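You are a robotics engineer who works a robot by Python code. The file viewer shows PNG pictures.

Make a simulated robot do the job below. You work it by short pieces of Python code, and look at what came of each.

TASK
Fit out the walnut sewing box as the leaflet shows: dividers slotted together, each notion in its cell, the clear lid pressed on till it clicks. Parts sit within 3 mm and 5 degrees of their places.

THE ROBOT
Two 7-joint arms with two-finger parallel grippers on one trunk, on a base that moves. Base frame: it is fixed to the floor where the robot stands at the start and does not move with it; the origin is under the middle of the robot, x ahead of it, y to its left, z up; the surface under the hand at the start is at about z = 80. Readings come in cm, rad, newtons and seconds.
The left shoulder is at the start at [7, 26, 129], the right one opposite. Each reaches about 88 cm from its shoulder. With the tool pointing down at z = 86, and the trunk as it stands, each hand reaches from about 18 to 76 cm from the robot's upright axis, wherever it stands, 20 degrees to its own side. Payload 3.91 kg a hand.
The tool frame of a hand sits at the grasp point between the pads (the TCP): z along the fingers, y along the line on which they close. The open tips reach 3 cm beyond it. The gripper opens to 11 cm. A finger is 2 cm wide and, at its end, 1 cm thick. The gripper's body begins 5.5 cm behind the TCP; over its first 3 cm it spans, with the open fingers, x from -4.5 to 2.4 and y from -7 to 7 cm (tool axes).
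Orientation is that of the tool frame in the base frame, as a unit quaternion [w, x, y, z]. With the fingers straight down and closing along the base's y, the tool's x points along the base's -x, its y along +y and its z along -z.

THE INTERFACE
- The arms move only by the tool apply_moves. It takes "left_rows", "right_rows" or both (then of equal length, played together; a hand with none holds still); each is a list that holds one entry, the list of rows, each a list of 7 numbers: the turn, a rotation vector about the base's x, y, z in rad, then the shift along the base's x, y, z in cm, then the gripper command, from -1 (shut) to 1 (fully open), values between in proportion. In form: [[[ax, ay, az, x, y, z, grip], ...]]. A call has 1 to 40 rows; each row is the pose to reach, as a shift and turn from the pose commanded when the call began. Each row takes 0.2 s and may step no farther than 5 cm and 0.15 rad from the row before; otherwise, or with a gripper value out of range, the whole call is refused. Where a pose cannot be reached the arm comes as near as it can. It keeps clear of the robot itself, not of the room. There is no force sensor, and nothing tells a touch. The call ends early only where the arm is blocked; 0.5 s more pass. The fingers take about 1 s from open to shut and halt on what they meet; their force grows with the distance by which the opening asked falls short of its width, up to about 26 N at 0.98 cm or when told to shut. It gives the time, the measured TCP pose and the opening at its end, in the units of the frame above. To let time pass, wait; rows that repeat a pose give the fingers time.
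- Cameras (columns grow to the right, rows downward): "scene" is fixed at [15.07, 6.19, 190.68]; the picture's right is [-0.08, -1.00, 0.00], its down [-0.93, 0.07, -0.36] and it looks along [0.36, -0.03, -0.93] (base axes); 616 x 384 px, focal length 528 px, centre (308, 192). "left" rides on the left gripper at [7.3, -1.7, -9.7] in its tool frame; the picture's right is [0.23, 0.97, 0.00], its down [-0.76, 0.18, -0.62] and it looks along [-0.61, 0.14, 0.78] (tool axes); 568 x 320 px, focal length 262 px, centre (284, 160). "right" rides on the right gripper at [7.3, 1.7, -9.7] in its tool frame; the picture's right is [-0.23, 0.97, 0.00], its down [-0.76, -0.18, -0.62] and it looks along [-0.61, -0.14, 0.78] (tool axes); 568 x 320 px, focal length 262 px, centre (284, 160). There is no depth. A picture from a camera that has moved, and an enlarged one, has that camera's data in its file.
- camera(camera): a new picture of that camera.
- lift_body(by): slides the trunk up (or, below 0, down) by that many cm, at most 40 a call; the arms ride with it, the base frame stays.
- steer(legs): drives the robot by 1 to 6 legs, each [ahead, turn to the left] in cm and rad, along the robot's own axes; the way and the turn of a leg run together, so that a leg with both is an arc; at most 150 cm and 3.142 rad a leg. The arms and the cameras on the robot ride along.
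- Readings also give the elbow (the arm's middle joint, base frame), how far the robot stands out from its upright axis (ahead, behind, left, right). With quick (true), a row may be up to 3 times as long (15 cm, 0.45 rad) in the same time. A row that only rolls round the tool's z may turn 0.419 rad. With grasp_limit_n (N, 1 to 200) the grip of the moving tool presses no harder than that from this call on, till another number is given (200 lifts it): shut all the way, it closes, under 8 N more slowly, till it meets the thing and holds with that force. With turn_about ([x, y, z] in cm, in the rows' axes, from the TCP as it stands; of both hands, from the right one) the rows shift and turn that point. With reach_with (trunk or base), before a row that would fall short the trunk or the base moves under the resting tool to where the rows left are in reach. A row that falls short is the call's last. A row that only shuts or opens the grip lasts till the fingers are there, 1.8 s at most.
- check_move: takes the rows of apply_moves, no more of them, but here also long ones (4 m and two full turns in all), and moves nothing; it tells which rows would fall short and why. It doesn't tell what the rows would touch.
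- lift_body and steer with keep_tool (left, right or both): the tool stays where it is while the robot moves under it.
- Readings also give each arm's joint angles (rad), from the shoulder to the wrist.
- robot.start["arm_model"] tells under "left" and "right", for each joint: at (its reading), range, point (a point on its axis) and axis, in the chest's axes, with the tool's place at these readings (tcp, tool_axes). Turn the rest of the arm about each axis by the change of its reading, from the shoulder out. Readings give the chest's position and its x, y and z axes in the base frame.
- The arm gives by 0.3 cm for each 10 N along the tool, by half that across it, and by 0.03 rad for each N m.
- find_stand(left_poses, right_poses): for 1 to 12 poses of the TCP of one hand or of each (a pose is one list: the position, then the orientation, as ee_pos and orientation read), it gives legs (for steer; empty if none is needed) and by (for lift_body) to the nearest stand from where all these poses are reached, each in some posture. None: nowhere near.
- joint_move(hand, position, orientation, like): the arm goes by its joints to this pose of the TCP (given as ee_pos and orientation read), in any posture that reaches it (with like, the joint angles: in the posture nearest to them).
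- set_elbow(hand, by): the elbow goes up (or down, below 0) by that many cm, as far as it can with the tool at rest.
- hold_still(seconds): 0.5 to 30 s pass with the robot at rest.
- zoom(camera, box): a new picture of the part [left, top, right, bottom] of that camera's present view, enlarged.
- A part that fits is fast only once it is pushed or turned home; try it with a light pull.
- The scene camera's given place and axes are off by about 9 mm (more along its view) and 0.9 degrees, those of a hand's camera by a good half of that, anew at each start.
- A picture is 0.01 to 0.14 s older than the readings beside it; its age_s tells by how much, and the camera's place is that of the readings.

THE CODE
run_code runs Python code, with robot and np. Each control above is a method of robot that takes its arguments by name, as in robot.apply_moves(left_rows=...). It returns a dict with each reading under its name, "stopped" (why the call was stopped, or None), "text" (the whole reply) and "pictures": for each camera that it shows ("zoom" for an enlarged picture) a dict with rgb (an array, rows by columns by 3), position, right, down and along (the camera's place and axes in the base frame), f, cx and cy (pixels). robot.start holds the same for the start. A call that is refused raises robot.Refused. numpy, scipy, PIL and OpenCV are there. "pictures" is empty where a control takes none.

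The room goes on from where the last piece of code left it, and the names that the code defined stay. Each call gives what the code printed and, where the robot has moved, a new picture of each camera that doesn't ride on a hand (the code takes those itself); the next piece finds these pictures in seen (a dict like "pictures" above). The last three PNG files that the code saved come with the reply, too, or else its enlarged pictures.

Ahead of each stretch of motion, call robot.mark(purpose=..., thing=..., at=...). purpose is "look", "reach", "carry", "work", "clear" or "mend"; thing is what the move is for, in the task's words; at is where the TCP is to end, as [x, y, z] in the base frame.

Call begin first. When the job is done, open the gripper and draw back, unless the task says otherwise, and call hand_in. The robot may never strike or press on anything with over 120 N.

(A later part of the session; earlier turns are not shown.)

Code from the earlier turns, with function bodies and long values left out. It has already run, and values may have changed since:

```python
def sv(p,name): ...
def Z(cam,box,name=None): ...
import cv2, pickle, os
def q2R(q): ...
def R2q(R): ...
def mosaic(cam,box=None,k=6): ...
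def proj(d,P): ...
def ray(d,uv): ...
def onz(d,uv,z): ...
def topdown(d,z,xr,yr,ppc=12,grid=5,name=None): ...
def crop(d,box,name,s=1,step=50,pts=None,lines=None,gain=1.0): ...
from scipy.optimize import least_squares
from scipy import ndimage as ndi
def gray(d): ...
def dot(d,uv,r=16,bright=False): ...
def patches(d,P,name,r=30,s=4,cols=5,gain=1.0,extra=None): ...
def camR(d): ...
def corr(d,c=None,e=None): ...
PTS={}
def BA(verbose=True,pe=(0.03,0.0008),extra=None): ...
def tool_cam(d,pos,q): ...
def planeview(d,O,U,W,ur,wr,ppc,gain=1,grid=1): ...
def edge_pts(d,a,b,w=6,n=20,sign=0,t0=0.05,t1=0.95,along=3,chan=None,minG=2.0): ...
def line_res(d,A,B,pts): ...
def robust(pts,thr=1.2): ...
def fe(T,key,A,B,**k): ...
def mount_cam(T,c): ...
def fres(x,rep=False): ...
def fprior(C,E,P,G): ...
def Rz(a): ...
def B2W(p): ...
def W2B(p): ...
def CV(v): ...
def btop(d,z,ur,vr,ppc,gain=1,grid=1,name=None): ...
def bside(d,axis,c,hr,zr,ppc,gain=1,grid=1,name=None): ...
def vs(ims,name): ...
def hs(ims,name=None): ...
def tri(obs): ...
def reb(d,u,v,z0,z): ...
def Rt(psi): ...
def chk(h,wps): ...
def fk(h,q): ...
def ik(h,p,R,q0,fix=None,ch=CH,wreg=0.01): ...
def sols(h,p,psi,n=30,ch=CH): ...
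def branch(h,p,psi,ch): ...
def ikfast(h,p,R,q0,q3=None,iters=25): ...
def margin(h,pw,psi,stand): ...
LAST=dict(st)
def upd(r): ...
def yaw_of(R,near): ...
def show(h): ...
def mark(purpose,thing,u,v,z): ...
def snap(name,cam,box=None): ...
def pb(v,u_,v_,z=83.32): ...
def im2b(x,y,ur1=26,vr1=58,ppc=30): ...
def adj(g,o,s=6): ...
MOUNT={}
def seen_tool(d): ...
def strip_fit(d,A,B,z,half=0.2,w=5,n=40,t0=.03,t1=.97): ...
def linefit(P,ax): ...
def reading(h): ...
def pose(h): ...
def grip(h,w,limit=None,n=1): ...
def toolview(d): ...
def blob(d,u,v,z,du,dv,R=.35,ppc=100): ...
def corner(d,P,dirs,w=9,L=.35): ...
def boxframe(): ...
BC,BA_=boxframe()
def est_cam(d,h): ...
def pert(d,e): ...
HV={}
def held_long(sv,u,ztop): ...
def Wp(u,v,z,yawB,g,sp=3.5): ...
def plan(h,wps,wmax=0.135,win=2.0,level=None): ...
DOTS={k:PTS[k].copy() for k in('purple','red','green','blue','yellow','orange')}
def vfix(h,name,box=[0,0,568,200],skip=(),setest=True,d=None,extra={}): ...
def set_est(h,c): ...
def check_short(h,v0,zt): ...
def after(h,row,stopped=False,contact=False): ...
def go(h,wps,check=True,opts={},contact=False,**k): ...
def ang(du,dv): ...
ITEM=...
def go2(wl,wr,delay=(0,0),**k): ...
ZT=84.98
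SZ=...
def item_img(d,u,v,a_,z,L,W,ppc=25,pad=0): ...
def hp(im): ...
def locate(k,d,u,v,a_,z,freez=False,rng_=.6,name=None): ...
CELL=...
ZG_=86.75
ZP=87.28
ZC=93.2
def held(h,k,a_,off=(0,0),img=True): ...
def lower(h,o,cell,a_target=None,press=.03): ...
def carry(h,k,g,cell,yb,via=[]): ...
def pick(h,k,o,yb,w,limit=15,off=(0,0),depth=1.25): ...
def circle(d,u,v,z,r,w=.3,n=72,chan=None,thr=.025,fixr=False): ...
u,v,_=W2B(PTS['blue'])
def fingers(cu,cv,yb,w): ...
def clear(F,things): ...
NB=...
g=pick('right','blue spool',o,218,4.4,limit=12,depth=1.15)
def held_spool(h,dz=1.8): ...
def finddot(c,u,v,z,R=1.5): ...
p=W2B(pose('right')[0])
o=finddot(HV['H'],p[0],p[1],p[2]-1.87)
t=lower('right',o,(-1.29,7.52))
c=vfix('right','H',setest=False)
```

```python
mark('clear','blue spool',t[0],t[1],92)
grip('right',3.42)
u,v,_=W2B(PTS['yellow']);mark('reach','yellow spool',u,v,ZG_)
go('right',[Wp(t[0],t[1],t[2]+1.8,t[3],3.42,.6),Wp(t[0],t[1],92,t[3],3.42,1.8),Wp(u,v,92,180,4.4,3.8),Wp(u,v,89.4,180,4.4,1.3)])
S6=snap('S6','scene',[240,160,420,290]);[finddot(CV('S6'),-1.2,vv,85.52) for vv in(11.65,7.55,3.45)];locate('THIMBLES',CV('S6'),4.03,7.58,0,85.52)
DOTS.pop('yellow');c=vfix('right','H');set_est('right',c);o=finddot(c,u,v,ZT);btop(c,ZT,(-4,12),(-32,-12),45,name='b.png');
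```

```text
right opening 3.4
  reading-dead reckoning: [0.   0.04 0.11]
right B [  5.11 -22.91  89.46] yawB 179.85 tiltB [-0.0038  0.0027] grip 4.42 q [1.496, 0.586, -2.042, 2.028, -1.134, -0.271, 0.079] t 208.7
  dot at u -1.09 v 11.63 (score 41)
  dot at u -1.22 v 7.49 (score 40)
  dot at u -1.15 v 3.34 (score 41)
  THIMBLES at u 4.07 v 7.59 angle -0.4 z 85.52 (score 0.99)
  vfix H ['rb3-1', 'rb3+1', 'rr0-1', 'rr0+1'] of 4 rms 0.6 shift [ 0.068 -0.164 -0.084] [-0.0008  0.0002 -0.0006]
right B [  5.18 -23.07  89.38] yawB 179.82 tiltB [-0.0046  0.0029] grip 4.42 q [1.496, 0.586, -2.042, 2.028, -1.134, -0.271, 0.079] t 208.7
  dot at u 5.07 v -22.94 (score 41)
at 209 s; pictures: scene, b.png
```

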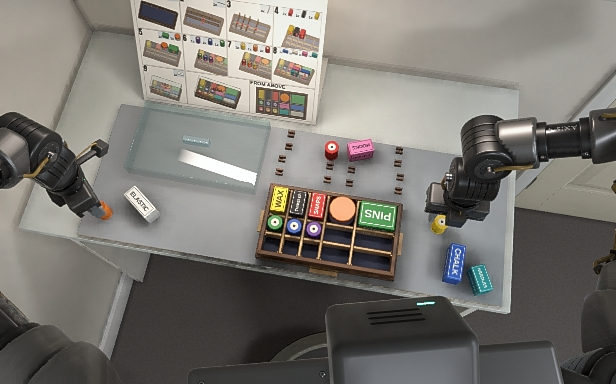

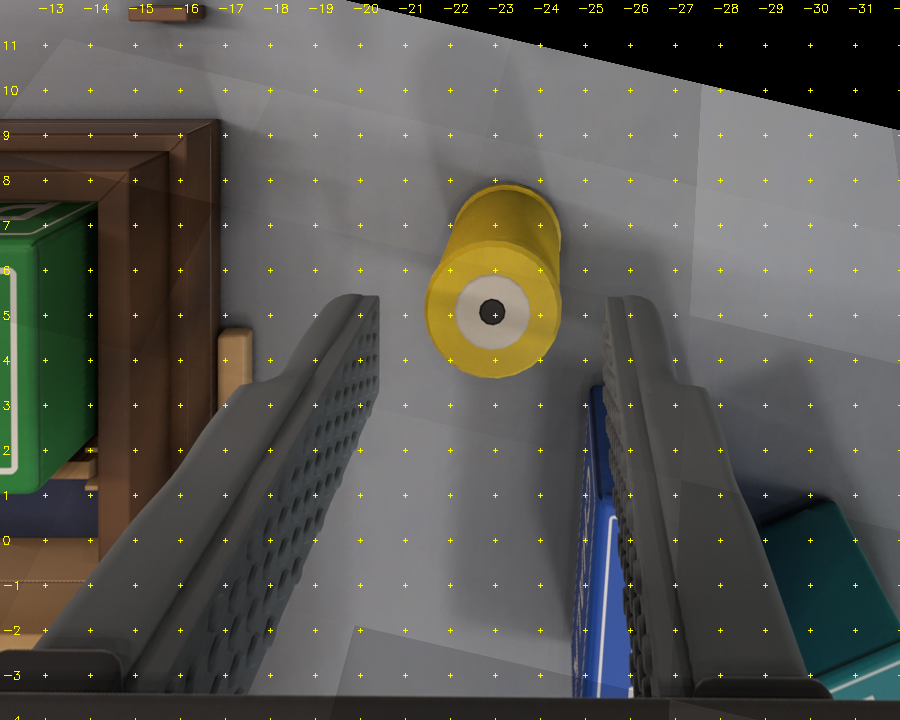

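```python
g=pick('right','yellow spool',o,180,4.4,limit=12)
carry('right','yellow spool',g,CELL['yellow'],180)
o=held_spool('right')
```

```text
reading-dead reckoning: [-0.11  0.09 -0.01]
right B [  5.05 -22.93  86.73] yawB 179.91 tiltB [-0.0041  0.0008] grip 4.42 q [1.435, 0.572, -2.051, 1.972, -1.098, -0.311, 0.035] t 209.8
right opening 2.99
  reading-dead reckoning: [-0.18  0.06  0.04]
right B [-5.4   3.49 90.67] yawB 180.34 tiltB [ 0.0024 -0.0044] grip 2.99 q [1.518, -0.188, -1.993, 1.717, -1.169, -0.113, 0.569] t 214.8
  vfix H ['rf0-1', 'rf0+1', 'rf3-1', 'rf3+1', 'rl1-1'] of 10 rms 0.5 shift [-0.01   0.045  0.005] [-0.0005  0.0001 -0.0022]
right B [-5.41  3.53 90.68] yawB 180.22 tiltB [ 0.0019 -0.0043] grip 2.99 q [1.518, -0.188, -1.993, 1.717, -1.169, -0.113, 0.569] t 214.8
  dot at u -5.35 v 3.54 (score 41)
at 215 s; pictures: scene, a.png
```

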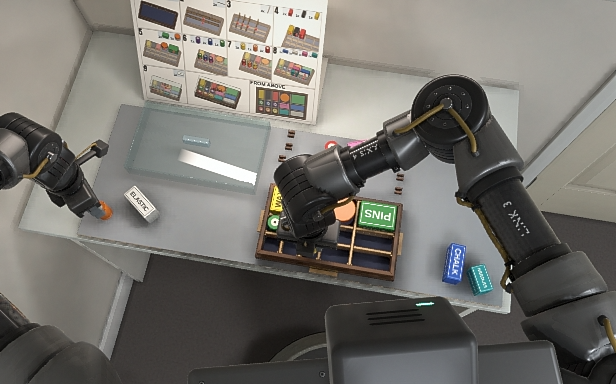

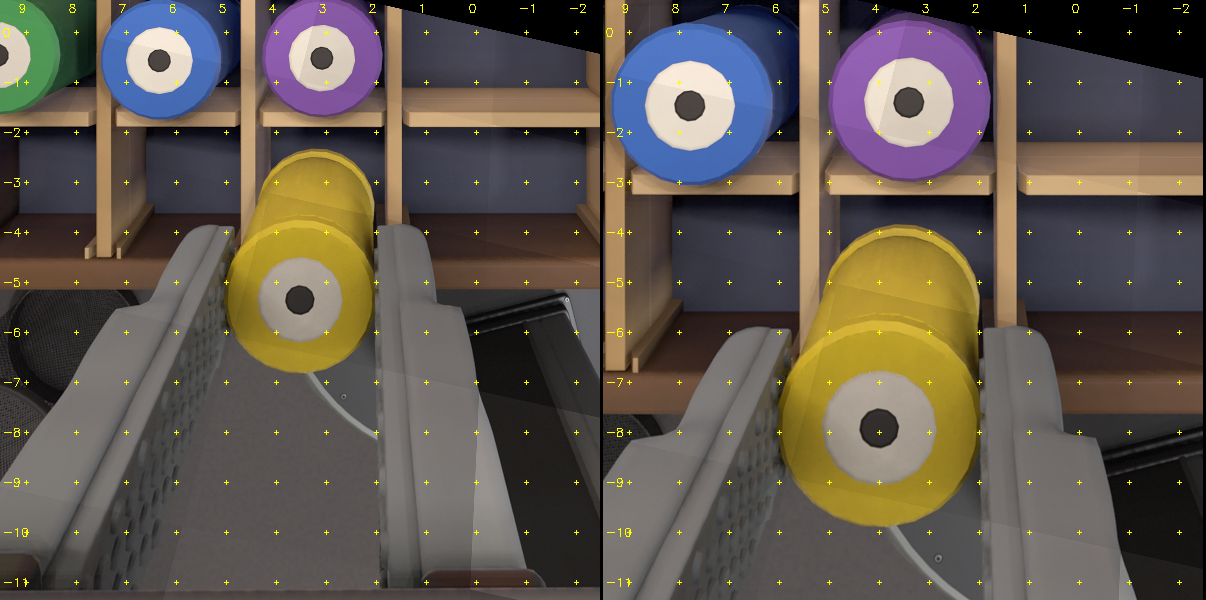

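```python
t=lower('right',o,(-5.33,3.45))
mark('clear','yellow spool',t[0],t[1],92)
grip('right',4.0)
u,v,_=W2B(PTS['red']);mark('reach','red spool',u,v,ZG_)
go('right',[Wp(t[0],t[1],92,t[3],4.0,1.8),Wp(u,v,92,135,4.2,3.5),Wp(u,v,89.4,135,4.2,1.3)])
S6=snap('S6','scene',[240,160,420,290]);finddot(CV('S6'),-5.3,3.45,85.52)
DOTS.pop('red');c=vfix('right','H');set_est('right',c);o=finddot(c,u,v,ZT);btop(c,ZT,(8,26),(-8,12),45,name='b.png');
print(robot.check_move(right_rows=[plan('right',[Wp(o[0],o[1],ZG_,135,0,2),Wp(o[0],o[1],ZC,135,0,2),Wp(-5.3,11.65,ZC,180,0,3.5),Wp(-5.3,11.65,ZP,180,0,2)])])['text'])
```

```text
place TCP [-5.39  3.44] 87.29 turn 0
  reading-dead reckoning: [-0.03  0.08  0.06]
right B [-5.39  3.44 87.29] yawB 180.29 tiltB [ 0.0037 -0.0042] grip 2.99 q [1.452, -0.194, -2.04, 1.651, -1.133, -0.155, 0.515] t 216.5
right opening 3.99
  reading-dead reckoning: [-0.    0.11  0.05]
right B [18.39  2.7  89.43] yawB 135.00 tiltB [0.0004 0.0011] grip 4.1 q [1.454, -0.192, -2.072, 0.726, -1.154, 0.272, 0.469] t 220.3
  dot at u -5.18 v 3.41 (score 41)
  vfix H ['rb2-1', 'rb2+1', 'rb3-1', 'rb3+1'] of 4 rms 0.4 shift [ 0.079 -0.096 -0.01 ] [-0.0003 -0.0001 -0.0001]
right B [18.47  2.61 89.42] yawB 134.99 tiltB [0.0001 0.001 ] grip 4.1 q [1.454, -0.192, -2.072, 0.726, -1.154, 0.272, 0.469] t 220.3
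  dot at u 18.36 v 2.63 (score 41)
every row is in reach
at 220 s; pictures: scene, b.png
```

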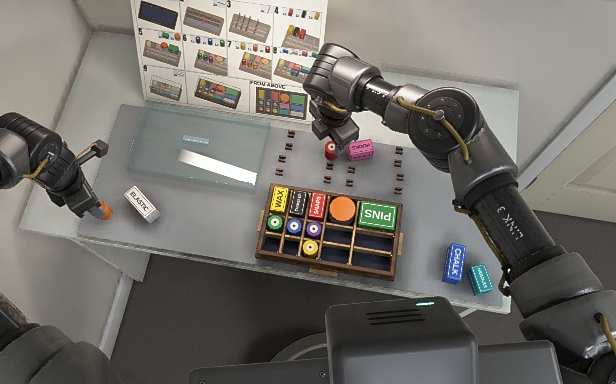

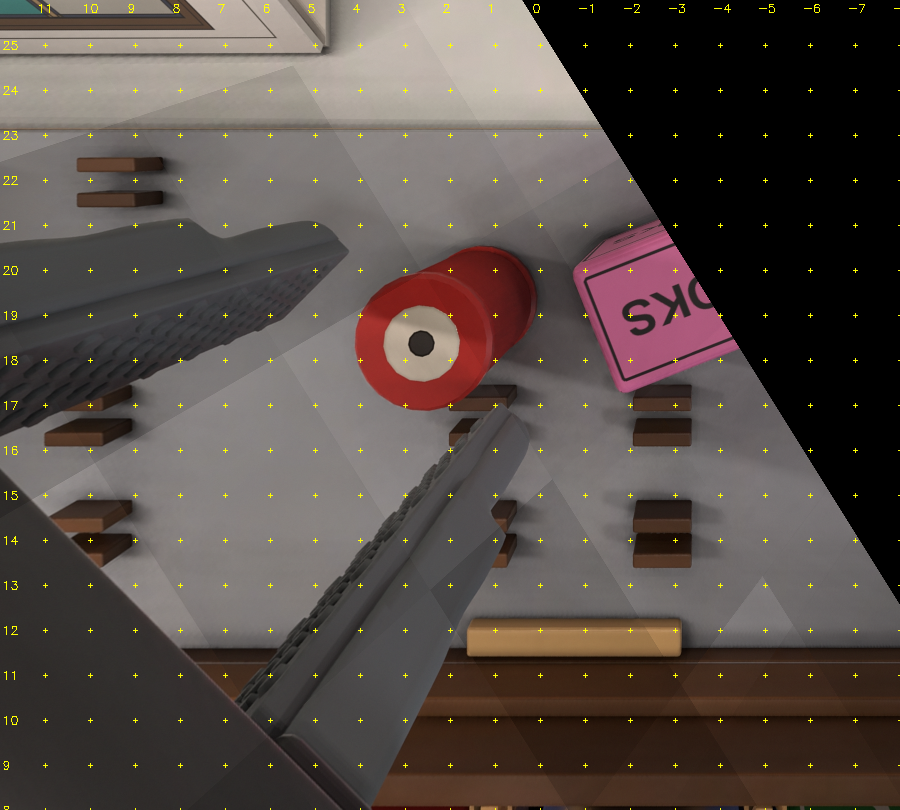

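```python
g=pick('right','red spool',o,135,4.2,limit=12)
carry('right','red spool',g,CELL['red'],180)
o=held_spool('right');finddot(HV['H'],-5.3,3.45,85.55)
```

```text
reading-dead reckoning: [-0.05  0.06  0.1 ]
right B [18.35  2.64 86.74] yawB 135.10 tiltB [0.0004 0.0014] grip 4.1 q [1.396, -0.223, -2.115, 0.635, -1.117, 0.29, 0.44] t 221.5
right opening 3.0
  reading-dead reckoning: [ 0.    0.13 -0.12]
right B [-5.3  11.73 90.58] yawB 180.03 tiltB [-0.0014 -0.0023] grip 3.0 q [1.508, -0.389, -2.002, 1.361, -1.164, 0.026, 0.449] t 226.1
  vfix H ['rf1-1', 'rf1+1', 'rf2-1', 'rf3+1', 'rl1-1', 'rl1+1'] of 7 rms 0.6 shift [-0.044 -0.05   0.001] [-0.0003  0.0001 -0.001 ]
right B [-5.34 11.68 90.58] yawB 179.98 tiltB [-0.0016 -0.0022] grip 3.0 q [1.508, -0.389, -2.002, 1.361, -1.164, 0.026, 0.449] t 226.1
  dot at u -5.36 v 11.69 (score 41)
  dot at u -5.25 v 3.41 (score 42)
at 226 s; pictures: scene, a.png
```

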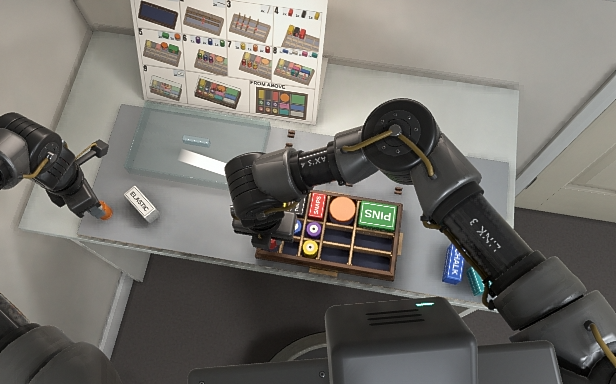

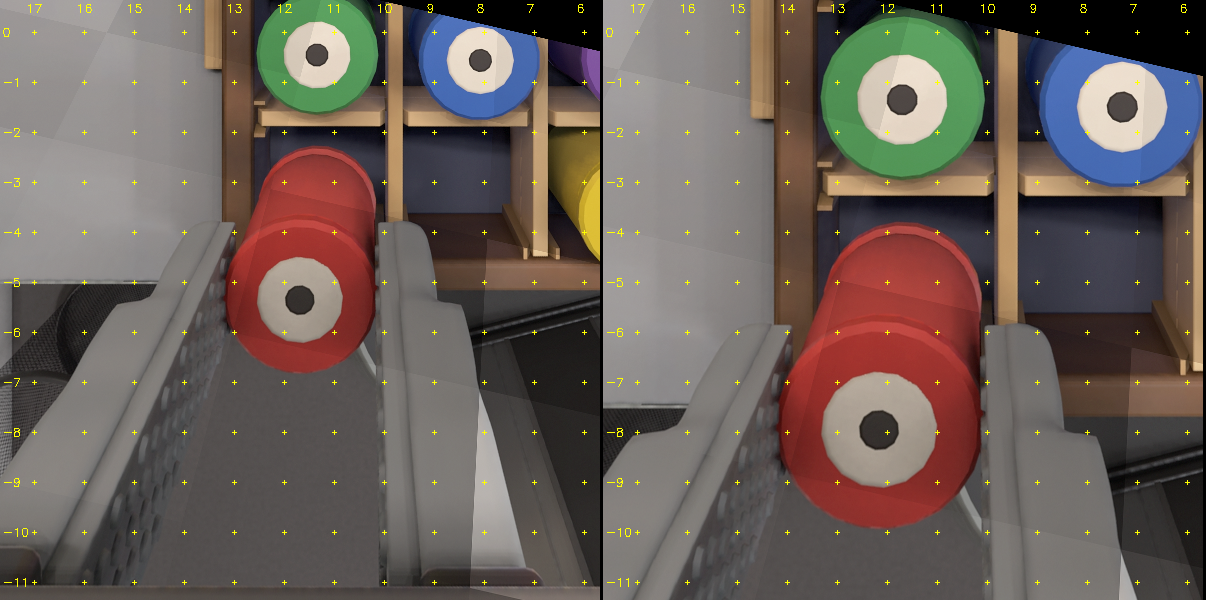

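```python
t=lower('right',o,(-5.34,11.66))
mark('clear','red spool',t[0],t[1],92)
grip('right',4.0)
u,v,a_=ITEM['CHALK'];mark('reach','CHALK box',u,v,ZG_)
go('right',[Wp(t[0],t[1],91.5,t[3],4.0,1.8),Wp(u,v,91,a_+90,8.9,3.8),Wp(u,v,89.6,a_+90,8.9,1.3)])
S6=snap('S6','scene',[240,160,420,290]);finddot(CV('S6'),-5.3,11.65,85.52)
u,v,_=W2B(PTS['orange']);DOTS.pop('orange');L9=snap('L9','left',[0,0,568,200]);c=est_cam(L9,'left');o=finddot(c,u,v,ZT);btop(c,ZT,(-12,6),(38,58),45,name='b.png');
NB={'red':(-5.3,11.65,1.5),'yellow':(-5.25,3.41,1.5),'blue':(-1.28,7.5,1.5),'green':(-1.15,11.63,1.5),'purple':(-1.2,3.34,1.5)}
for yb in(132,135,138): print(yb,[clear(fingers(-5.33,7.55,yb,w),NB) for w in(3.0,3.5)])
```

```text
place TCP [-5.32 11.65] 87.29 turn 0
  reading-dead reckoning: [-0.08  0.08  0.08]
right B [-5.32 11.65 87.29] yawB 180.08 tiltB [-0.002  -0.0028] grip 3.0 q [1.421, -0.394, -2.023, 1.288, -1.157, -0.024, 0.386] t 227.9
right opening 3.97
  reading-dead reckoning: [-0.07 -0.09  0.15]
right B [ -2.96 -26.56  89.69] yawB 266.50 tiltB [ 0.006  -0.0017] grip 8.89 q [1.51, 0.621, -2.166, 2.335, -1.115, -0.464, -1.208] t 232.7
  dot at u -5.21 v 11.64 (score 41)
L9 cam in tool [ 7.233 -1.748 -9.86 ] [-0.6071  0.1376  0.7827] [0.2248 0.9745 0.0032]
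  dot at u -4.11 v 49.67 (score 41)
132 [{'red': 0.54, 'yellow': 0.64, 'blue': 0.31, 'green': 1.84, 'purple': 3.55}, {'red': 0.53, 'yellow': 0.63, 'blue': 0.26, 'green': 1.59, 'purple': 3.62}]
135 [{'red': 0.42, 'yellow': 0.52, 'blue': 0.43, 'green': 1.84, 'purple': 3.61}, {'red': 0.39, 'yellow': 0.49, 'blue': 0.4, 'green': 1.59, 'purple': 3.68}]
138 [{'red': 0.31, 'yellow': 0.4, 'blue': 0.55, 'green': 1.83, 'purple': 3.52}, {'red': 0.25, 'yellow': 0.35, 'blue': 0.54, 'green': 1.58, 'purple': 3.58}]
at 233 s; pictures: scene, b.png
```

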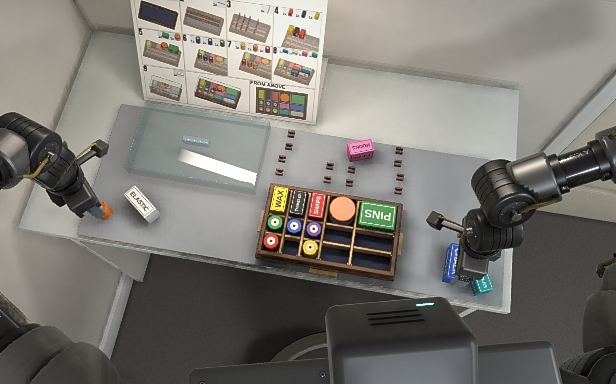

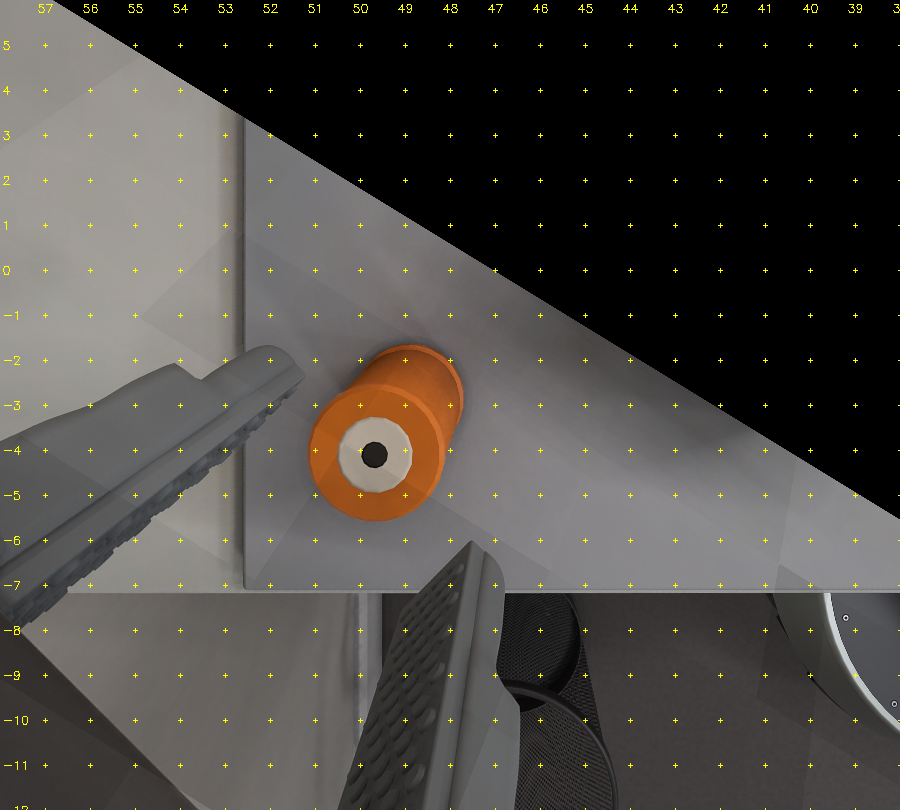

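```python
g=pick('left','orange spool',o,135,4.4,limit=12)
carry('left','orange spool',g,CELL['orange'],135)
o=held_spool('left')
```

```text
reading-dead reckoning: [-0.09 -0.12 -0.01]
left B [-4.14 49.62 86.73] yawB 135.10 tiltB [0.0014 0.0041] grip 4.37 q [1.532, 0.908, -2.18, 1.407, -0.937, 0.073, -2.072] t 234.4
left opening 3.01
  reading-dead reckoning: [-0.06 -0.08  0.01]
left B [-5.34  7.5  90.65] yawB 135.19 tiltB [-0.0036  0.0023] grip 3.01 q [1.518, 0.162, -1.995, 2.0, -1.189, -0.223, -0.799] t 240.2
  vfix H ['rf2-1', 'rf2+1', 'rl1-1', 'rl1+1'] of 9 rms 0.5 shift [ 0.026 -0.007  0.016] [-0.0001  0.     -0.0003]
left B [-5.31  7.49 90.67] yawB 135.17 tiltB [-0.0037  0.0023] grip 3.01 q [1.518, 0.162, -1.995, 2.0, -1.189, -0.223, -0.799] t 240.2
  dot at u -5.33 v 7.48 (score 41)
at 240 s; pictures: scene, a.png
```

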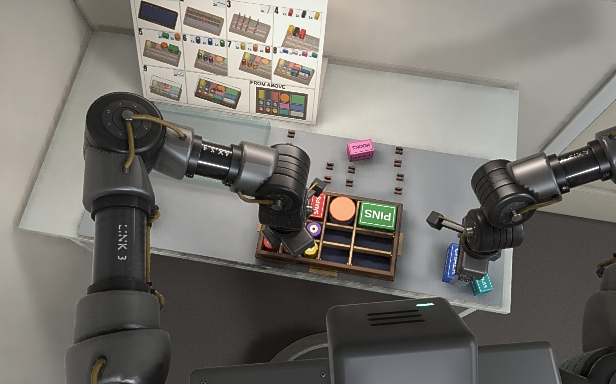

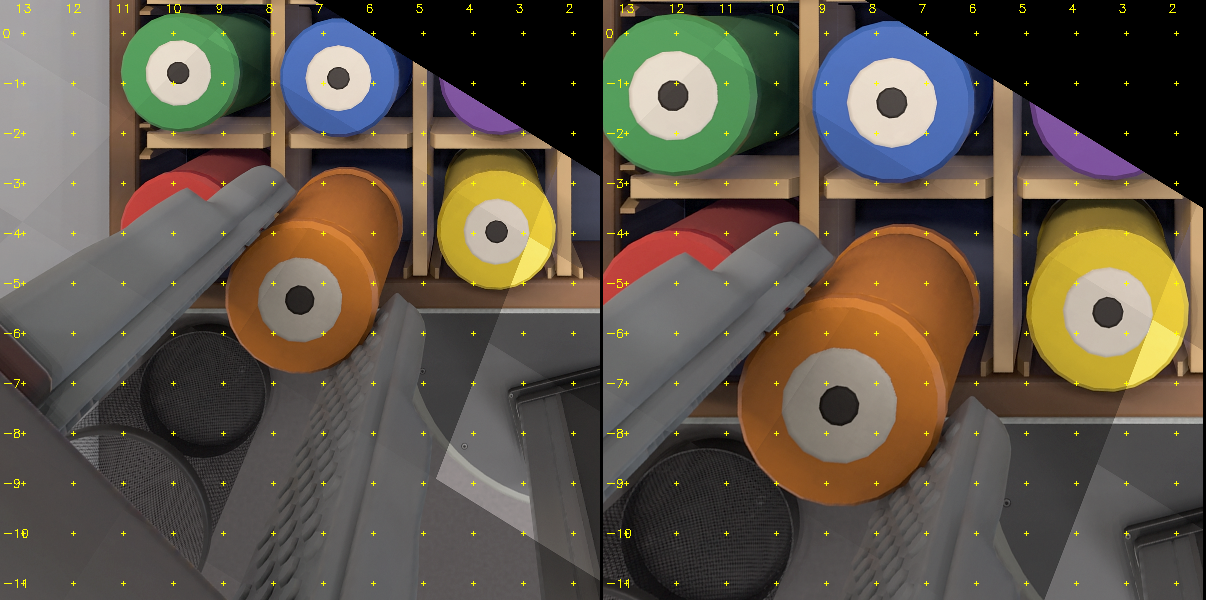

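```python
t=lower('left',o,(-5.33,7.55))
mark('clear','orange spool',t[0],t[1],92)
grip('left',3.6)
u,v,a_=ITEM['ELASTIC'];mark('reach','ELASTIC box',u,v,ZG_)
go('left',[Wp(t[0],t[1],t[2]+1.8,t[3],3.6,.7),Wp(t[0],t[1],92,t[3],3.6,1.8),Wp(u,v,92,a_+90,8.9,3.8),Wp(u,v,89.8,a_+90,8.9,1.3)])
S6=snap('S6','scene',[240,160,420,290]);finddot(CV('S6'),-5.3,7.55,85.52);btop(CV('S6'),85.52,(-9,9),(-15,15),46,gain=1.3,name='a.png')
u,v,a_=ITEM['CHALK'];R9=snap('R9','right',[0,0,568,200]);c=est_cam(R9,'right');o=locate('CHALK',c,u,v,a_,ZT);o=locate('CHALK',c,u,v,a_,ZT,freez=True);btop(c,ZT,(-12,6),(-36,-18),45,name='b.png');
```

```text
place TCP [-5.32  7.56] 87.29 turn 0
  reading-dead reckoning: [0.01 0.1  0.05]
left B [-5.32  7.56 87.29] yawB 135.23 tiltB [-0.004  0.003] grip 3.01 q [1.449, 0.161, -2.028, 1.93, -1.155, -0.276, -0.866] t 241.9
left opening 3.6
  reading-dead reckoning: [-0.04  0.06 -0.03]
left B [-1.34 41.34 89.78] yawB 143.41 tiltB [0.0005 0.007 ] grip 8.86 q [1.58, 0.817, -2.112, 1.583, -1.04, 0.002, -1.693] t 247.3
  dot at u -5.27 v 7.59 (score 41)
R9 cam in tool [ 7.322  1.637 -9.913] [-0.6077 -0.1422  0.7814] [-0.2292  0.9734 -0.0011]
  CHALK at u -3.01 v -26.52 angle 176.7 z 84.98 (score 0.99)
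  CHALK at u -3.01 v -26.50 angle 176.7 z 85.01 (score 0.99)
at 247 s; pictures: scene, a.png, b.png
```

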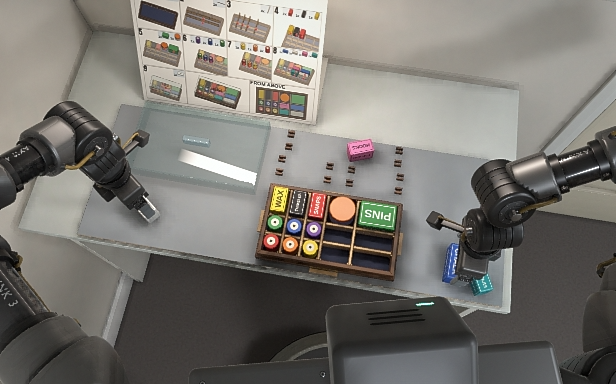

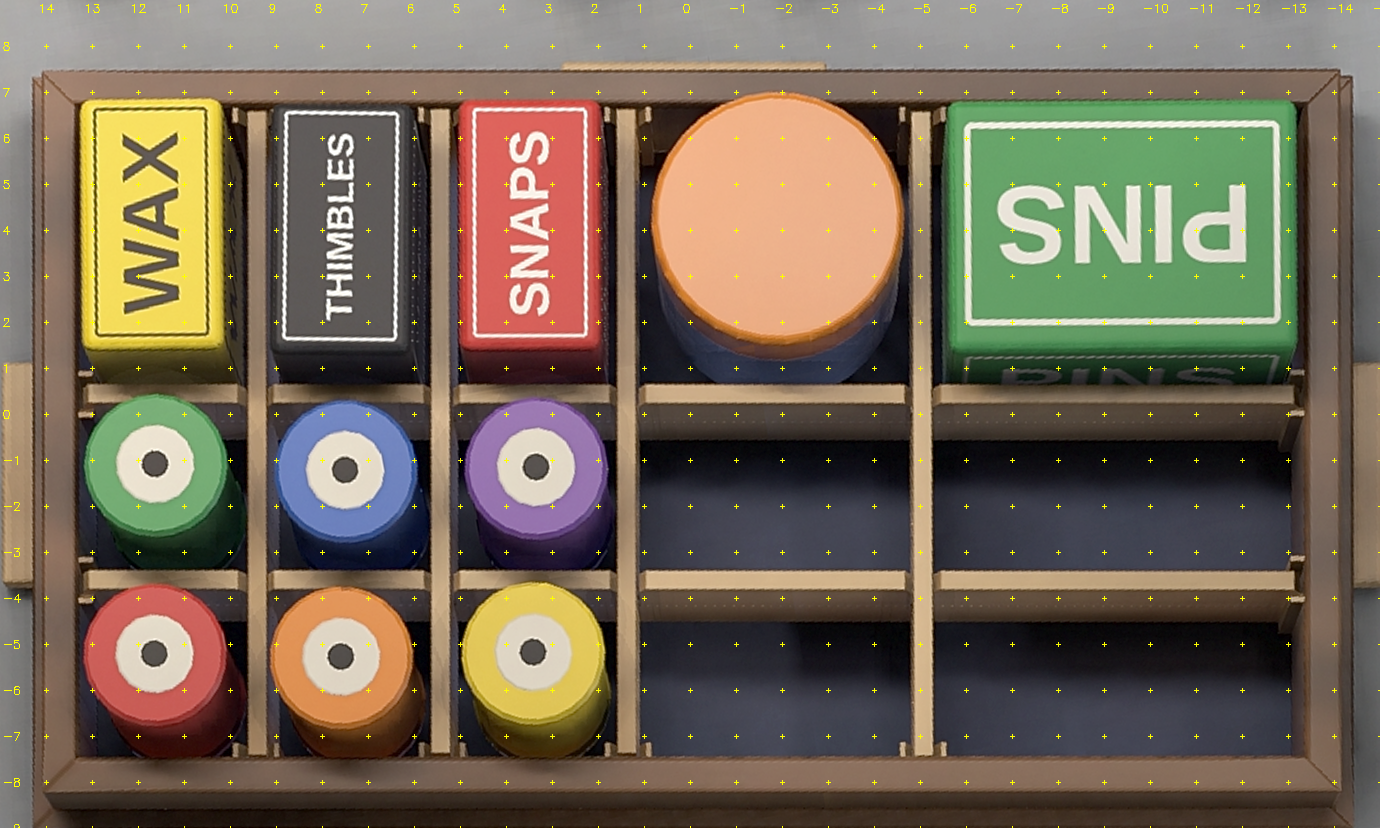

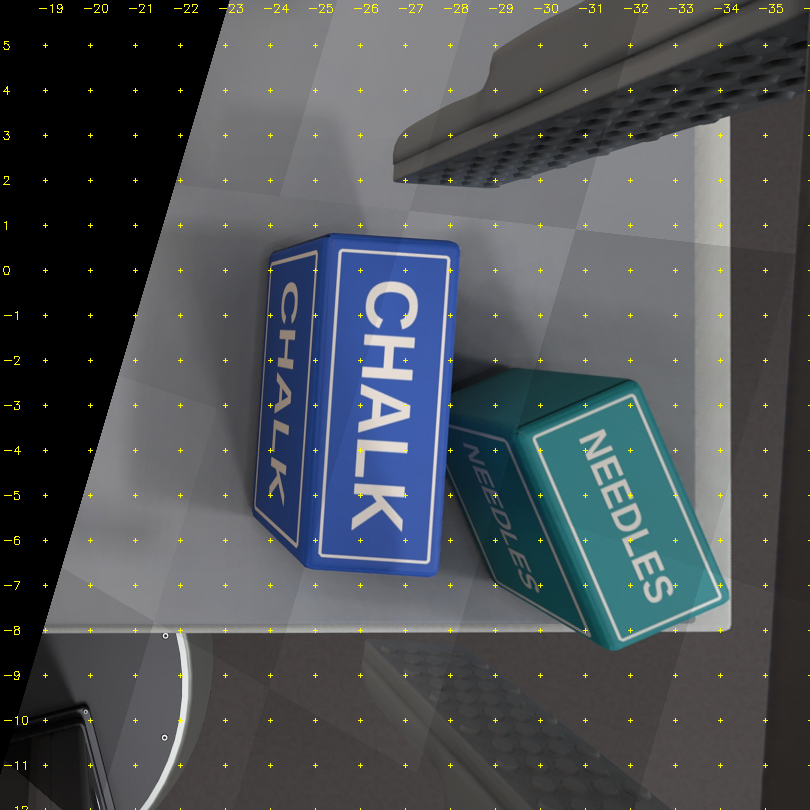

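```python
g=pick('right','CHALK box',o,o[2]+90,8.9)
carry('right','CHALK box',g,CELL['CHALK'],180)
o=held('right','CHALK',90)
```

```text
reading-dead reckoning: [ 0.12 -0.02  0.02]
right B [ -2.96 -26.51  86.76] yawB 267.00 tiltB [ 0.0053 -0.0018] grip 8.89 q [1.431, 0.62, -2.169, 2.26, -1.08, -0.508, -1.292] t 248.7
right opening 7.47
  reading-dead reckoning: [ 0.08  0.11 -0.03]
right B [-1.15 -9.29 90.63] yawB 180.22 tiltB [-0.0016  0.0003] grip 7.46 q [1.517, 0.168, -2.018, 2.0, -1.175, -0.232, 0.476] t 254.1
  vfix H ['rb1-1', 'rf3-1', 'rf3+1', 'rr0-1', 'rr0+1', 'rl1-1'] of 12 rms 0.9 shift [ 0.028 -0.005 -0.019] [-0.0001  0.0005 -0.0018]
right B [-1.12 -9.3  90.61] yawB 180.11 tiltB [-0.0017  0.0008] grip 7.46 q [1.517, 0.168, -2.018, 2.0, -1.175, -0.232, 0.476] t 254.1
  CHALK at u -1.14 v -9.31 angle 89.8 z 88.84 (score 0.93)
  CHALK at u -1.20 v -9.30 angle 89.8 z 88.75 (score 0.96)
at 254 s; pictures: scene, a.png
```

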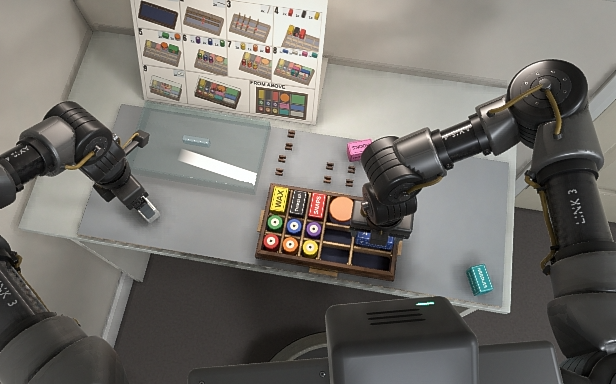

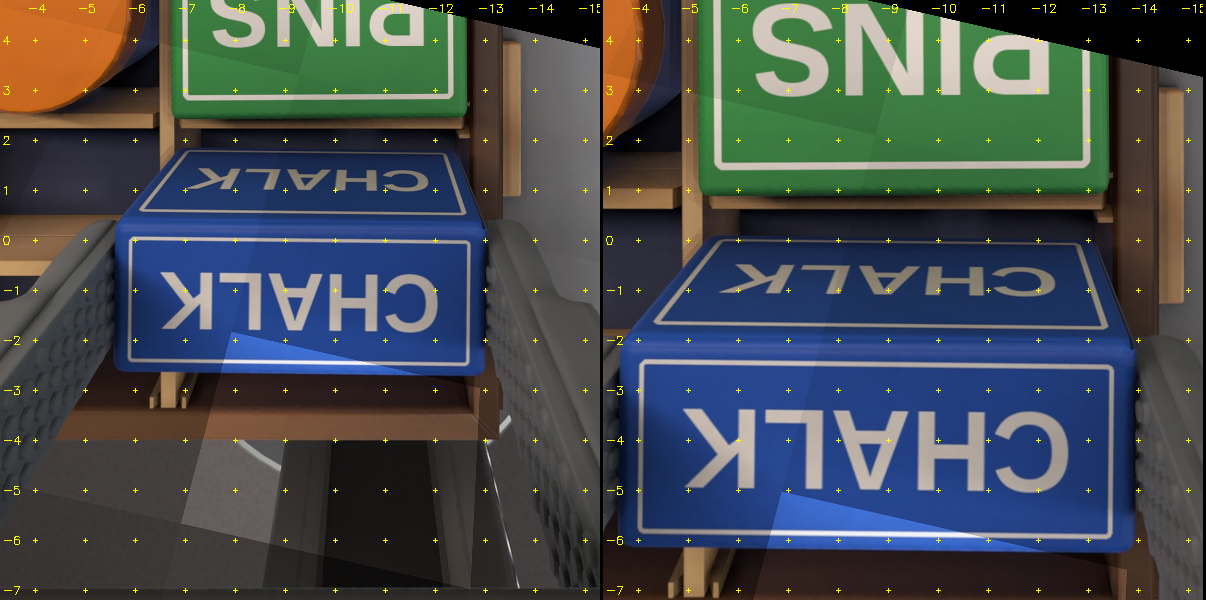

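```python
t=lower('right',o,(-1.21,-9.35),90)
mark('clear','CHALK box',t[0],t[1],92)
grip('right',8.5)
u,v,a_=ITEM['HOOKS'];ex=np.array([np.cos(np.radians(a_+180)),np.sin(np.radians(a_+180))]);hu,hv=np.array([u,v])-2.2*ex
mark('reach','HOOKS box',hu,hv,ZG_)
go('right',[Wp(t[0],t[1],92,t[3],8.5,1.8),Wp(hu,hv,92,a_,4.4,3.5),Wp(hu,hv,89.6,a_,4.4,1.3)])
S6=snap('S6','scene',[240,160,420,290]);locate('CHALK',CV('S6'),-1.2,-9.4,90,85.52)
u,v,a_=ITEM['ELASTIC'];L9=snap('L9','left',[0,0,568,200]);c=est_cam(L9,'left');o=locate('ELASTIC',c,u,v,a_,ZT);o=locate('ELASTIC',c,u,v,a_,ZT,freez=True);btop(c,ZT,(-9,9),(31,51),45,name='b.png');
print(robot.check_move(left_rows=[plan('left',[Wp(o[0],o[1],ZG_,a_+90,0,2),Wp(o[0],o[1],ZC,a_+90,0,2),Wp(-5.3,-9.4,ZC,180,0,3.5),Wp(-5.3,-9.4,ZP,180,0,2)])])['text'])
```

```text
place TCP [-1.13 -9.35] 87.35 turn 0
  reading-dead reckoning: [-0.04  0.12 -0.02]
right B [-1.13 -9.35 87.35] yawB 180.29 tiltB [-0.0003 -0.001 ] grip 7.46 q [1.449, 0.162, -2.047, 1.934, -1.143, -0.284, 0.415] t 255.8
right opening 8.53
  reading-dead reckoning: [ 0.04 -0.01  0.05]
right B [18.72 -1.65 89.63] yawB 110.16 tiltB [-0.0039 -0.001 ] grip 4.42 q [1.45, -0.03, -1.948, 0.934, -1.199, 0.12, 0.909] t 260.2
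  CHALK at u -1.14 v -9.39 angle 90.0 z 85.52 (score 0.99)
L9 cam in tool [ 7.257 -1.77  -9.797] [-0.6054  0.1412  0.7832] [ 0.2269  0.9739 -0.0003]
  ELASTIC at u -1.31 v 41.28 angle 53.3 z 84.98 (score 0.99)
  ELASTIC at u -1.31 v 41.28 angle 53.3 z 84.97 (score 0.99)
every row is in reach
at 260 s; pictures: scene, b.png
```

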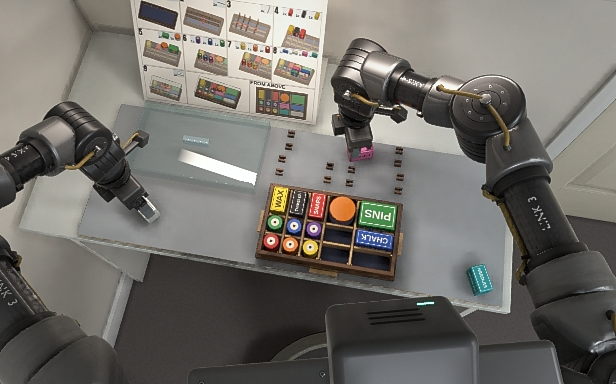

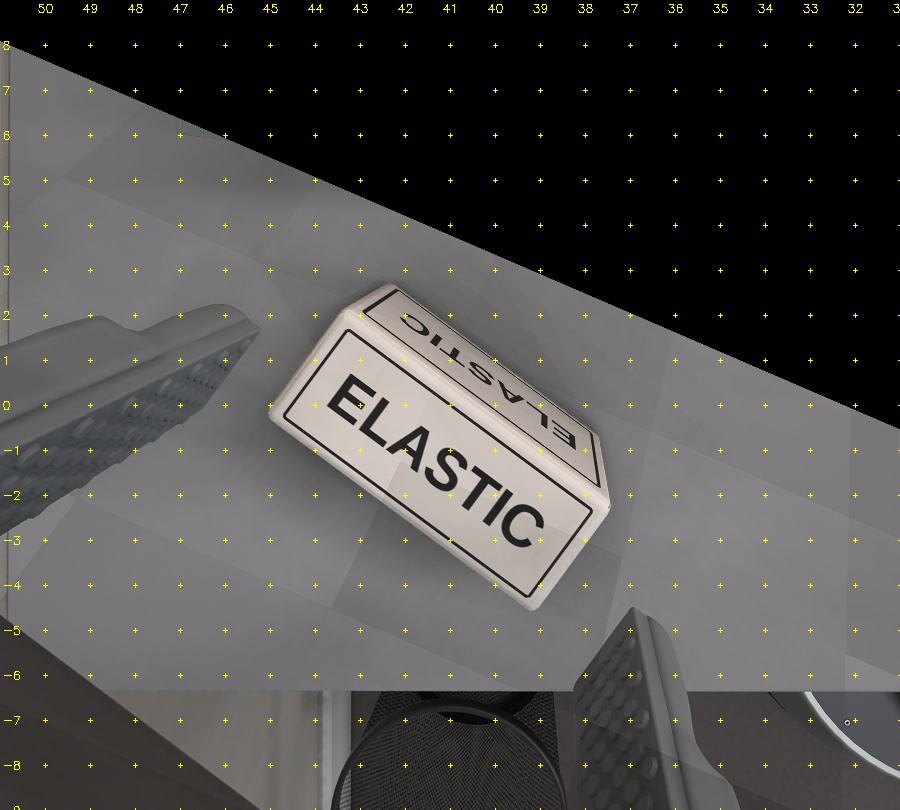

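```python
ch=np.array(LAST['chest position']);tR,_,PR=fk('right',LAST['right_joint angles']);PR=np.vstack([PR,tR])+ch
q,e=ik('left',B2W([-5.3,-9.4,ZC]),Rt(180+np.degrees(BA_)),np.array([1.5,-.2,-2,1.8,-1.2,-.1,.2]),ch=ch);tL,_,PL=fk('left',q);PL=np.vstack([PL,tL])+ch
def dens(P): return np.vstack([np.linspace(a_,b_,15) for a_,b_ in zip(P[2:-1],P[3:])])
A_,B_=dens(PL),dens(PR);D=np.linalg.norm(A_[:,None]-B_[None],axis=2);print('axis distance',D.min(),np.round(q,2))
camL=B2W([-5.3+7.3,-9.4+1.7,ZC+9.7]);camR_=pose('right')[0]+pose('right')[1]@MOUNT['right'][0]
print(np.linalg.norm(B_-camL,axis=1).min(),np.linalg.norm(A_-camR_,axis=1).min(),np.linalg.norm(camL-camR_))
assert D.min()>17
g=pick('left','ELASTIC box',o,o[2]+90,8.9)
carry('left','ELASTIC box',g,(-5.27,-9.37),180)
o=held('left','ELASTIC',90)
```

```text
axis distance 15.630630965118177 [ 1.49 -0.27 -1.87  1.71 -1.31 -0.12  0.16]
17.750139557025427 25.309127591902097 18.306515705836336
Traceback (most recent call last):
  File "code86", line 8, in <module>
    assert D.min()>17
           ^^^^^^^^^^
AssertionError
at 260 s; pictures: none, as the robot has not moved
```

```python
oE=o
u,v,a_=ITEM['HOOKS'];c=vfix('right','H');set_est('right',c);o=locate('HOOKS',c,u,v,a_,ZT);o=locate('HOOKS',c,u,v,a_,ZT,freez=True);btop(c,ZT,(10,26),(-12,8),45,name='b.png')
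ex=np.array([np.cos(np.radians(o[2]+180)),np.sin(np.radians(o[2]+180))])
g=pick('right','HOOKS box',o,o[2],4.4,limit=20,off=tuple(-2.1*ex),depth=1.2)
carry('right','HOOKS box',g,(-1.07,-1.85+2.1),90)
o=held('right','HOOKS',90,off=(0,-2.1));c=HV['H'];circle(c,4.24,-1.9,85.5,2.72,chan=[1,0,-1])
```

```text
vfix H ['rb2-1', 'rb2+1', 'rb3-1', 'rb3+1'] of 4 rms 0.4 shift [-0.034 -0.024  0.043] [-0.0002  0.0001 -0.0003]
right B [18.69 -1.67 89.67] yawB 110.15 tiltB [-0.0041 -0.0009] grip 4.42 q [1.45, -0.03, -1.948, 0.934, -1.199, 0.12, 0.909] t 260.2
  HOOKS at u 19.42 v -3.71 angle 110.0 z 84.98 (score 0.97)
  HOOKS at u 19.42 v -3.70 angle 110.0 z 84.96 (score 0.97)
  reading-dead reckoning: [-0.04  0.03 -0.07]
right B [18.7  -1.72 86.75] yawB 110.16 tiltB [-0.0028 -0.0012] grip 4.42 q [1.396, -0.052, -1.976, 0.859, -1.157, 0.117, 0.871] t 261.6
right opening 2.96
  reading-dead reckoning: [-0.05  0.01 -0.07]
right B [-1.1   0.26 90.61] yawB 89.95 tiltB [-0.0047  0.0012] grip 2.96 q [1.464, -0.049, -1.934, 1.698, -1.232, -0.147, 1.993] t 266.1
  vfix H ['rf1+1', 'rb2-1', 'rf2-1', 'rb2+1', 'rf2+1', 'rb3+1'] of 12 rms 0.6 shift [-0.097 -0.046 -0.059] [-0.      0.0008 -0.0031]
right B [-1.2   0.21 90.55] yawB 89.77 tiltB [-0.0048  0.002 ] grip 2.96 q [1.464, -0.049, -1.934, 1.698, -1.232, -0.147, 1.993] t 266.1
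  HOOKS at u -1.30 v -1.84 angle 88.4 z 88.78 (score 0.94)
  HOOKS at u -1.31 v -1.85 angle 88.4 z 88.82 (score 0.94)
  circle u 4.18 v -1.94 r 2.731 (62 pts)
at 266 s; pictures: scene, b.png, a.png
```

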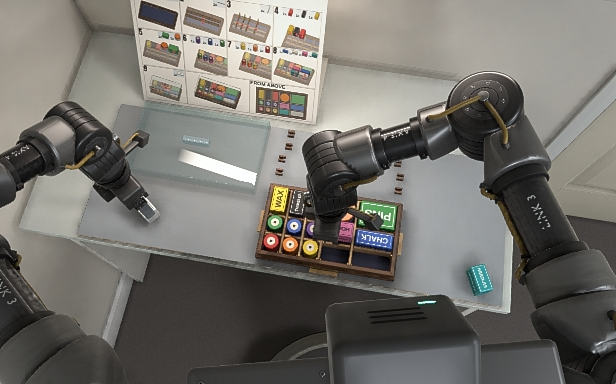

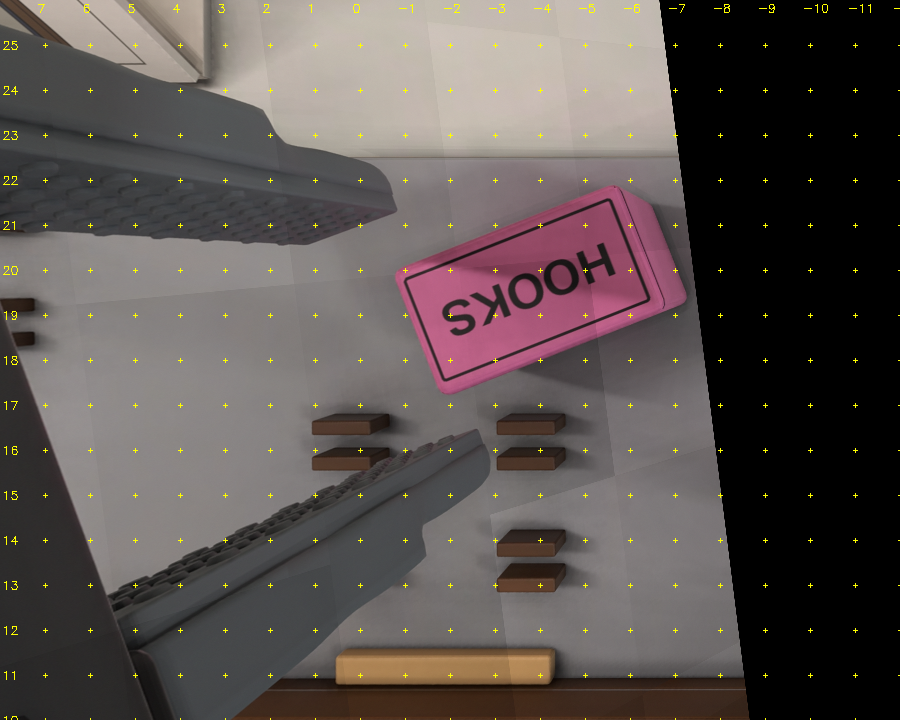

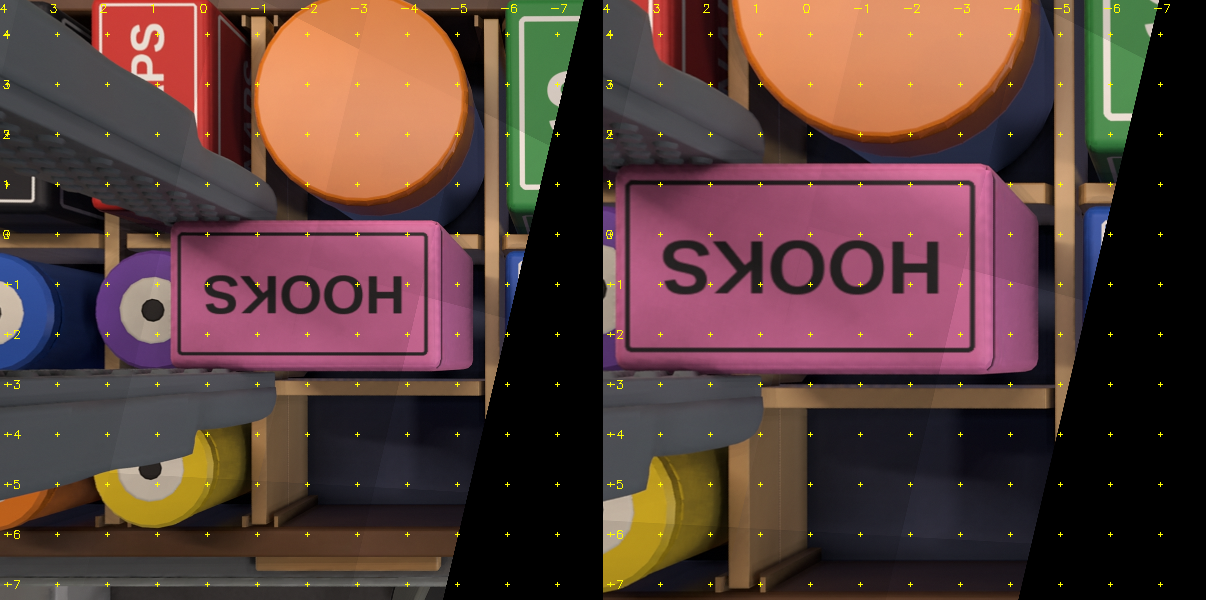

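```python
def frame_fit(d,k,u,v,a_,z,verbose=True):
    L,W=SZ[k];ppc=60
    for it in range(3):
        g=item_img(d,u,v,a_,z,L,W,ppc=ppc,pad=.2).astype(np.float32).mean(2);H_,W_=g.shape
        sg=1 if k in('SNAPS','THIMBLES','CHALK','NEEDLES','PINS') else -1
        hl,hw=LAB[k];A=[];b=[];dims=[[],[]]
        for ax,half,other in((0,hw,hl),(1,hl,hw)):
            for s in(-1,1):
                for tt in np.linspace(-other+.3,other-.3,9):
                    if ax==0: pr=g[:,int(W_/2+tt*ppc)-6:int(W_/2+tt*ppc)+6].mean(1);c0=H_/2+s*half*ppc
                    else: pr=g[int(H_/2+tt*ppc)-6:int(H_/2+tt*ppc)+6].mean(0);c0=W_/2+s*half*ppc
                    r=-sg*ndi.gaussian_filter1d(pr,2.5,order=2);lo=int(c0-11);i=lo+int(np.argmax(r[lo:lo+22]))
                    if r[i]<.5 or i in(lo,lo+21): continue
                    x=i+.5+.5*(r[i-1]-r[i+1])/(r[i-1]-2*r[i]+r[i+1]);e=(x-c0)/ppc
                    A.append([0,1,-tt,0,s] if ax==0 else [1,0,tt,s,0]);b.append(e)
        A=np.array(A,float);b=np.array(b);s_=least_squares(lambda x:np.r_[(A@x-b)/.015,x[3:]/.3],np.zeros(5),loss='cauchy').x
        c_,sn=np.cos(np.radians(a_)),np.sin(np.radians(a_));u+=c_*s_[0]+sn*s_[1];v+=sn*s_[0]-c_*s_[1];a_+=np.degrees(s_[2])
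    if verbose: print('  %s frame u %.2f v %.2f angle %.2f  size %.3f x %.3f (%d)'%(k,u,v,a_,2*(hl+s_[3]),2*(hw+s_[4]),len(b)))
    return u,v,a_
LAB={k:(2.47,1.21) for k in('HOOKS','WAX','NEEDLES','SNAPS','THIMBLES')};LAB.update(CHALK=(3.4,1.21),ELASTIC=(3.4,1.21),PINS=(3.37,2.15))
for k in SZ:
    print(k,np.round(ITEM[k],2),end='');ITEM[k]=frame_fit(CV('S1'),k,*ITEM[k],ZT)
TPL={k:hp(item_img(CV('S1'),*ITEM[k],ZT,SZ[k][0]-.2,SZ[k][1]-.2)) for k in SZ}
o=locate('HOOKS',c,-1.2,-1.9,90,88.8,freez=True);frame_fit(c,'HOOKS',*o)
NB={'tin':(4.18,-1.94,2.73),'SNAPS':(4.07,3.46,2.7,1.5),'purple':(-1.2,3.34,1.5),'yellow':(-5.25,3.41,1.5)}
for w in(3,3.4): print(clear(fingers(-1.09,.27,90,w),NB))
```

```text
HOOKS [ 19.45  -3.71 109.93]  HOOKS frame u 19.58 v -3.71 angle 111.46  size 4.915 x 2.415 (36)
WAX [ -4.17 -20.08 132.65]  WAX frame u -4.15 v -20.08 angle 133.12  size 4.916 x 2.417 (36)
NEEDLES [ -5.39 -31.93  23.11]  NEEDLES frame u -5.42 v -31.92 angle 23.23  size 4.916 x 2.418 (36)
SNAPS [-0.62 20.38 91.94]  SNAPS frame u -0.64 v 20.40 angle 91.85  size 4.914 x 2.416 (36)
THIMBLES [-5.76 30.   59.19]  THIMBLES frame u -5.75 v 30.02 angle 59.07  size 4.911 x 2.416 (36)
CHALK [ -2.92 -26.51 176.54]  CHALK frame u -2.94 v -26.53 angle 176.02  size 6.783 x 2.418 (36)
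ELASTIC [-1.32 41.3  53.47]  ELASTIC frame u -1.31 v 41.29 angle 53.62  size 6.776 x 2.416 (36)
PINS [  9.17 -32.11 137.17]  PINS frame u 9.18 v -32.09 angle 137.30  size 6.721 x 4.284 (36)
  HOOKS at u -1.18 v -1.90 angle 89.9 z 88.81 (score 0.95)
  HOOKS frame u -1.18 v -1.90 angle 89.97  size 4.942 x 2.397 (36)
{'tin': 0.29, 'SNAPS': 0.69, 'purple': 0.99, 'yellow': 1.21}
{'tin': 0.11, 'SNAPS': 0.69, 'purple': 1.11, 'yellow': 1.09}
at 266 s; pictures: none, as the robot has not moved
```

```python
t=lower('right',o,(-1.09,-1.85),90)
c=vfix('right','H',setest=False);btop(c,85.52,(-7,7),(-8,5),60,gain=1.2,name='a.png');locate('HOOKS',c,-1.1,-1.85,90,85.52,freez=True);circle(c,4.18,-1.94,85.5,2.72,chan=[1,0,-1])
```

```text
place TCP [-1.11  0.26] 87.24 turn 0
  reading-dead reckoning: [ 0.06  0.08 -0.04]
right B [-1.11  0.26 87.24] yawB 89.92 tiltB [-0.0047  0.0008] grip 2.96 q [1.4, -0.058, -1.97, 1.623, -1.192, -0.187, 1.93] t 267.7
  vfix H ['rf1+1', 'rf2-1', 'rb2+1', 'rf2+1', 'rb3+1'] of 8 rms 0.5 shift [ 0.024  0.01  -0.012] [-0.      0.0003 -0.0014]
  HOOKS at u -1.06 v -1.84 angle 90.0 z 85.48 (score 0.95)
  circle u 4.18 v -1.94 r 2.729 (68 pts)
at 268 s; pictures: scene, a.png
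```

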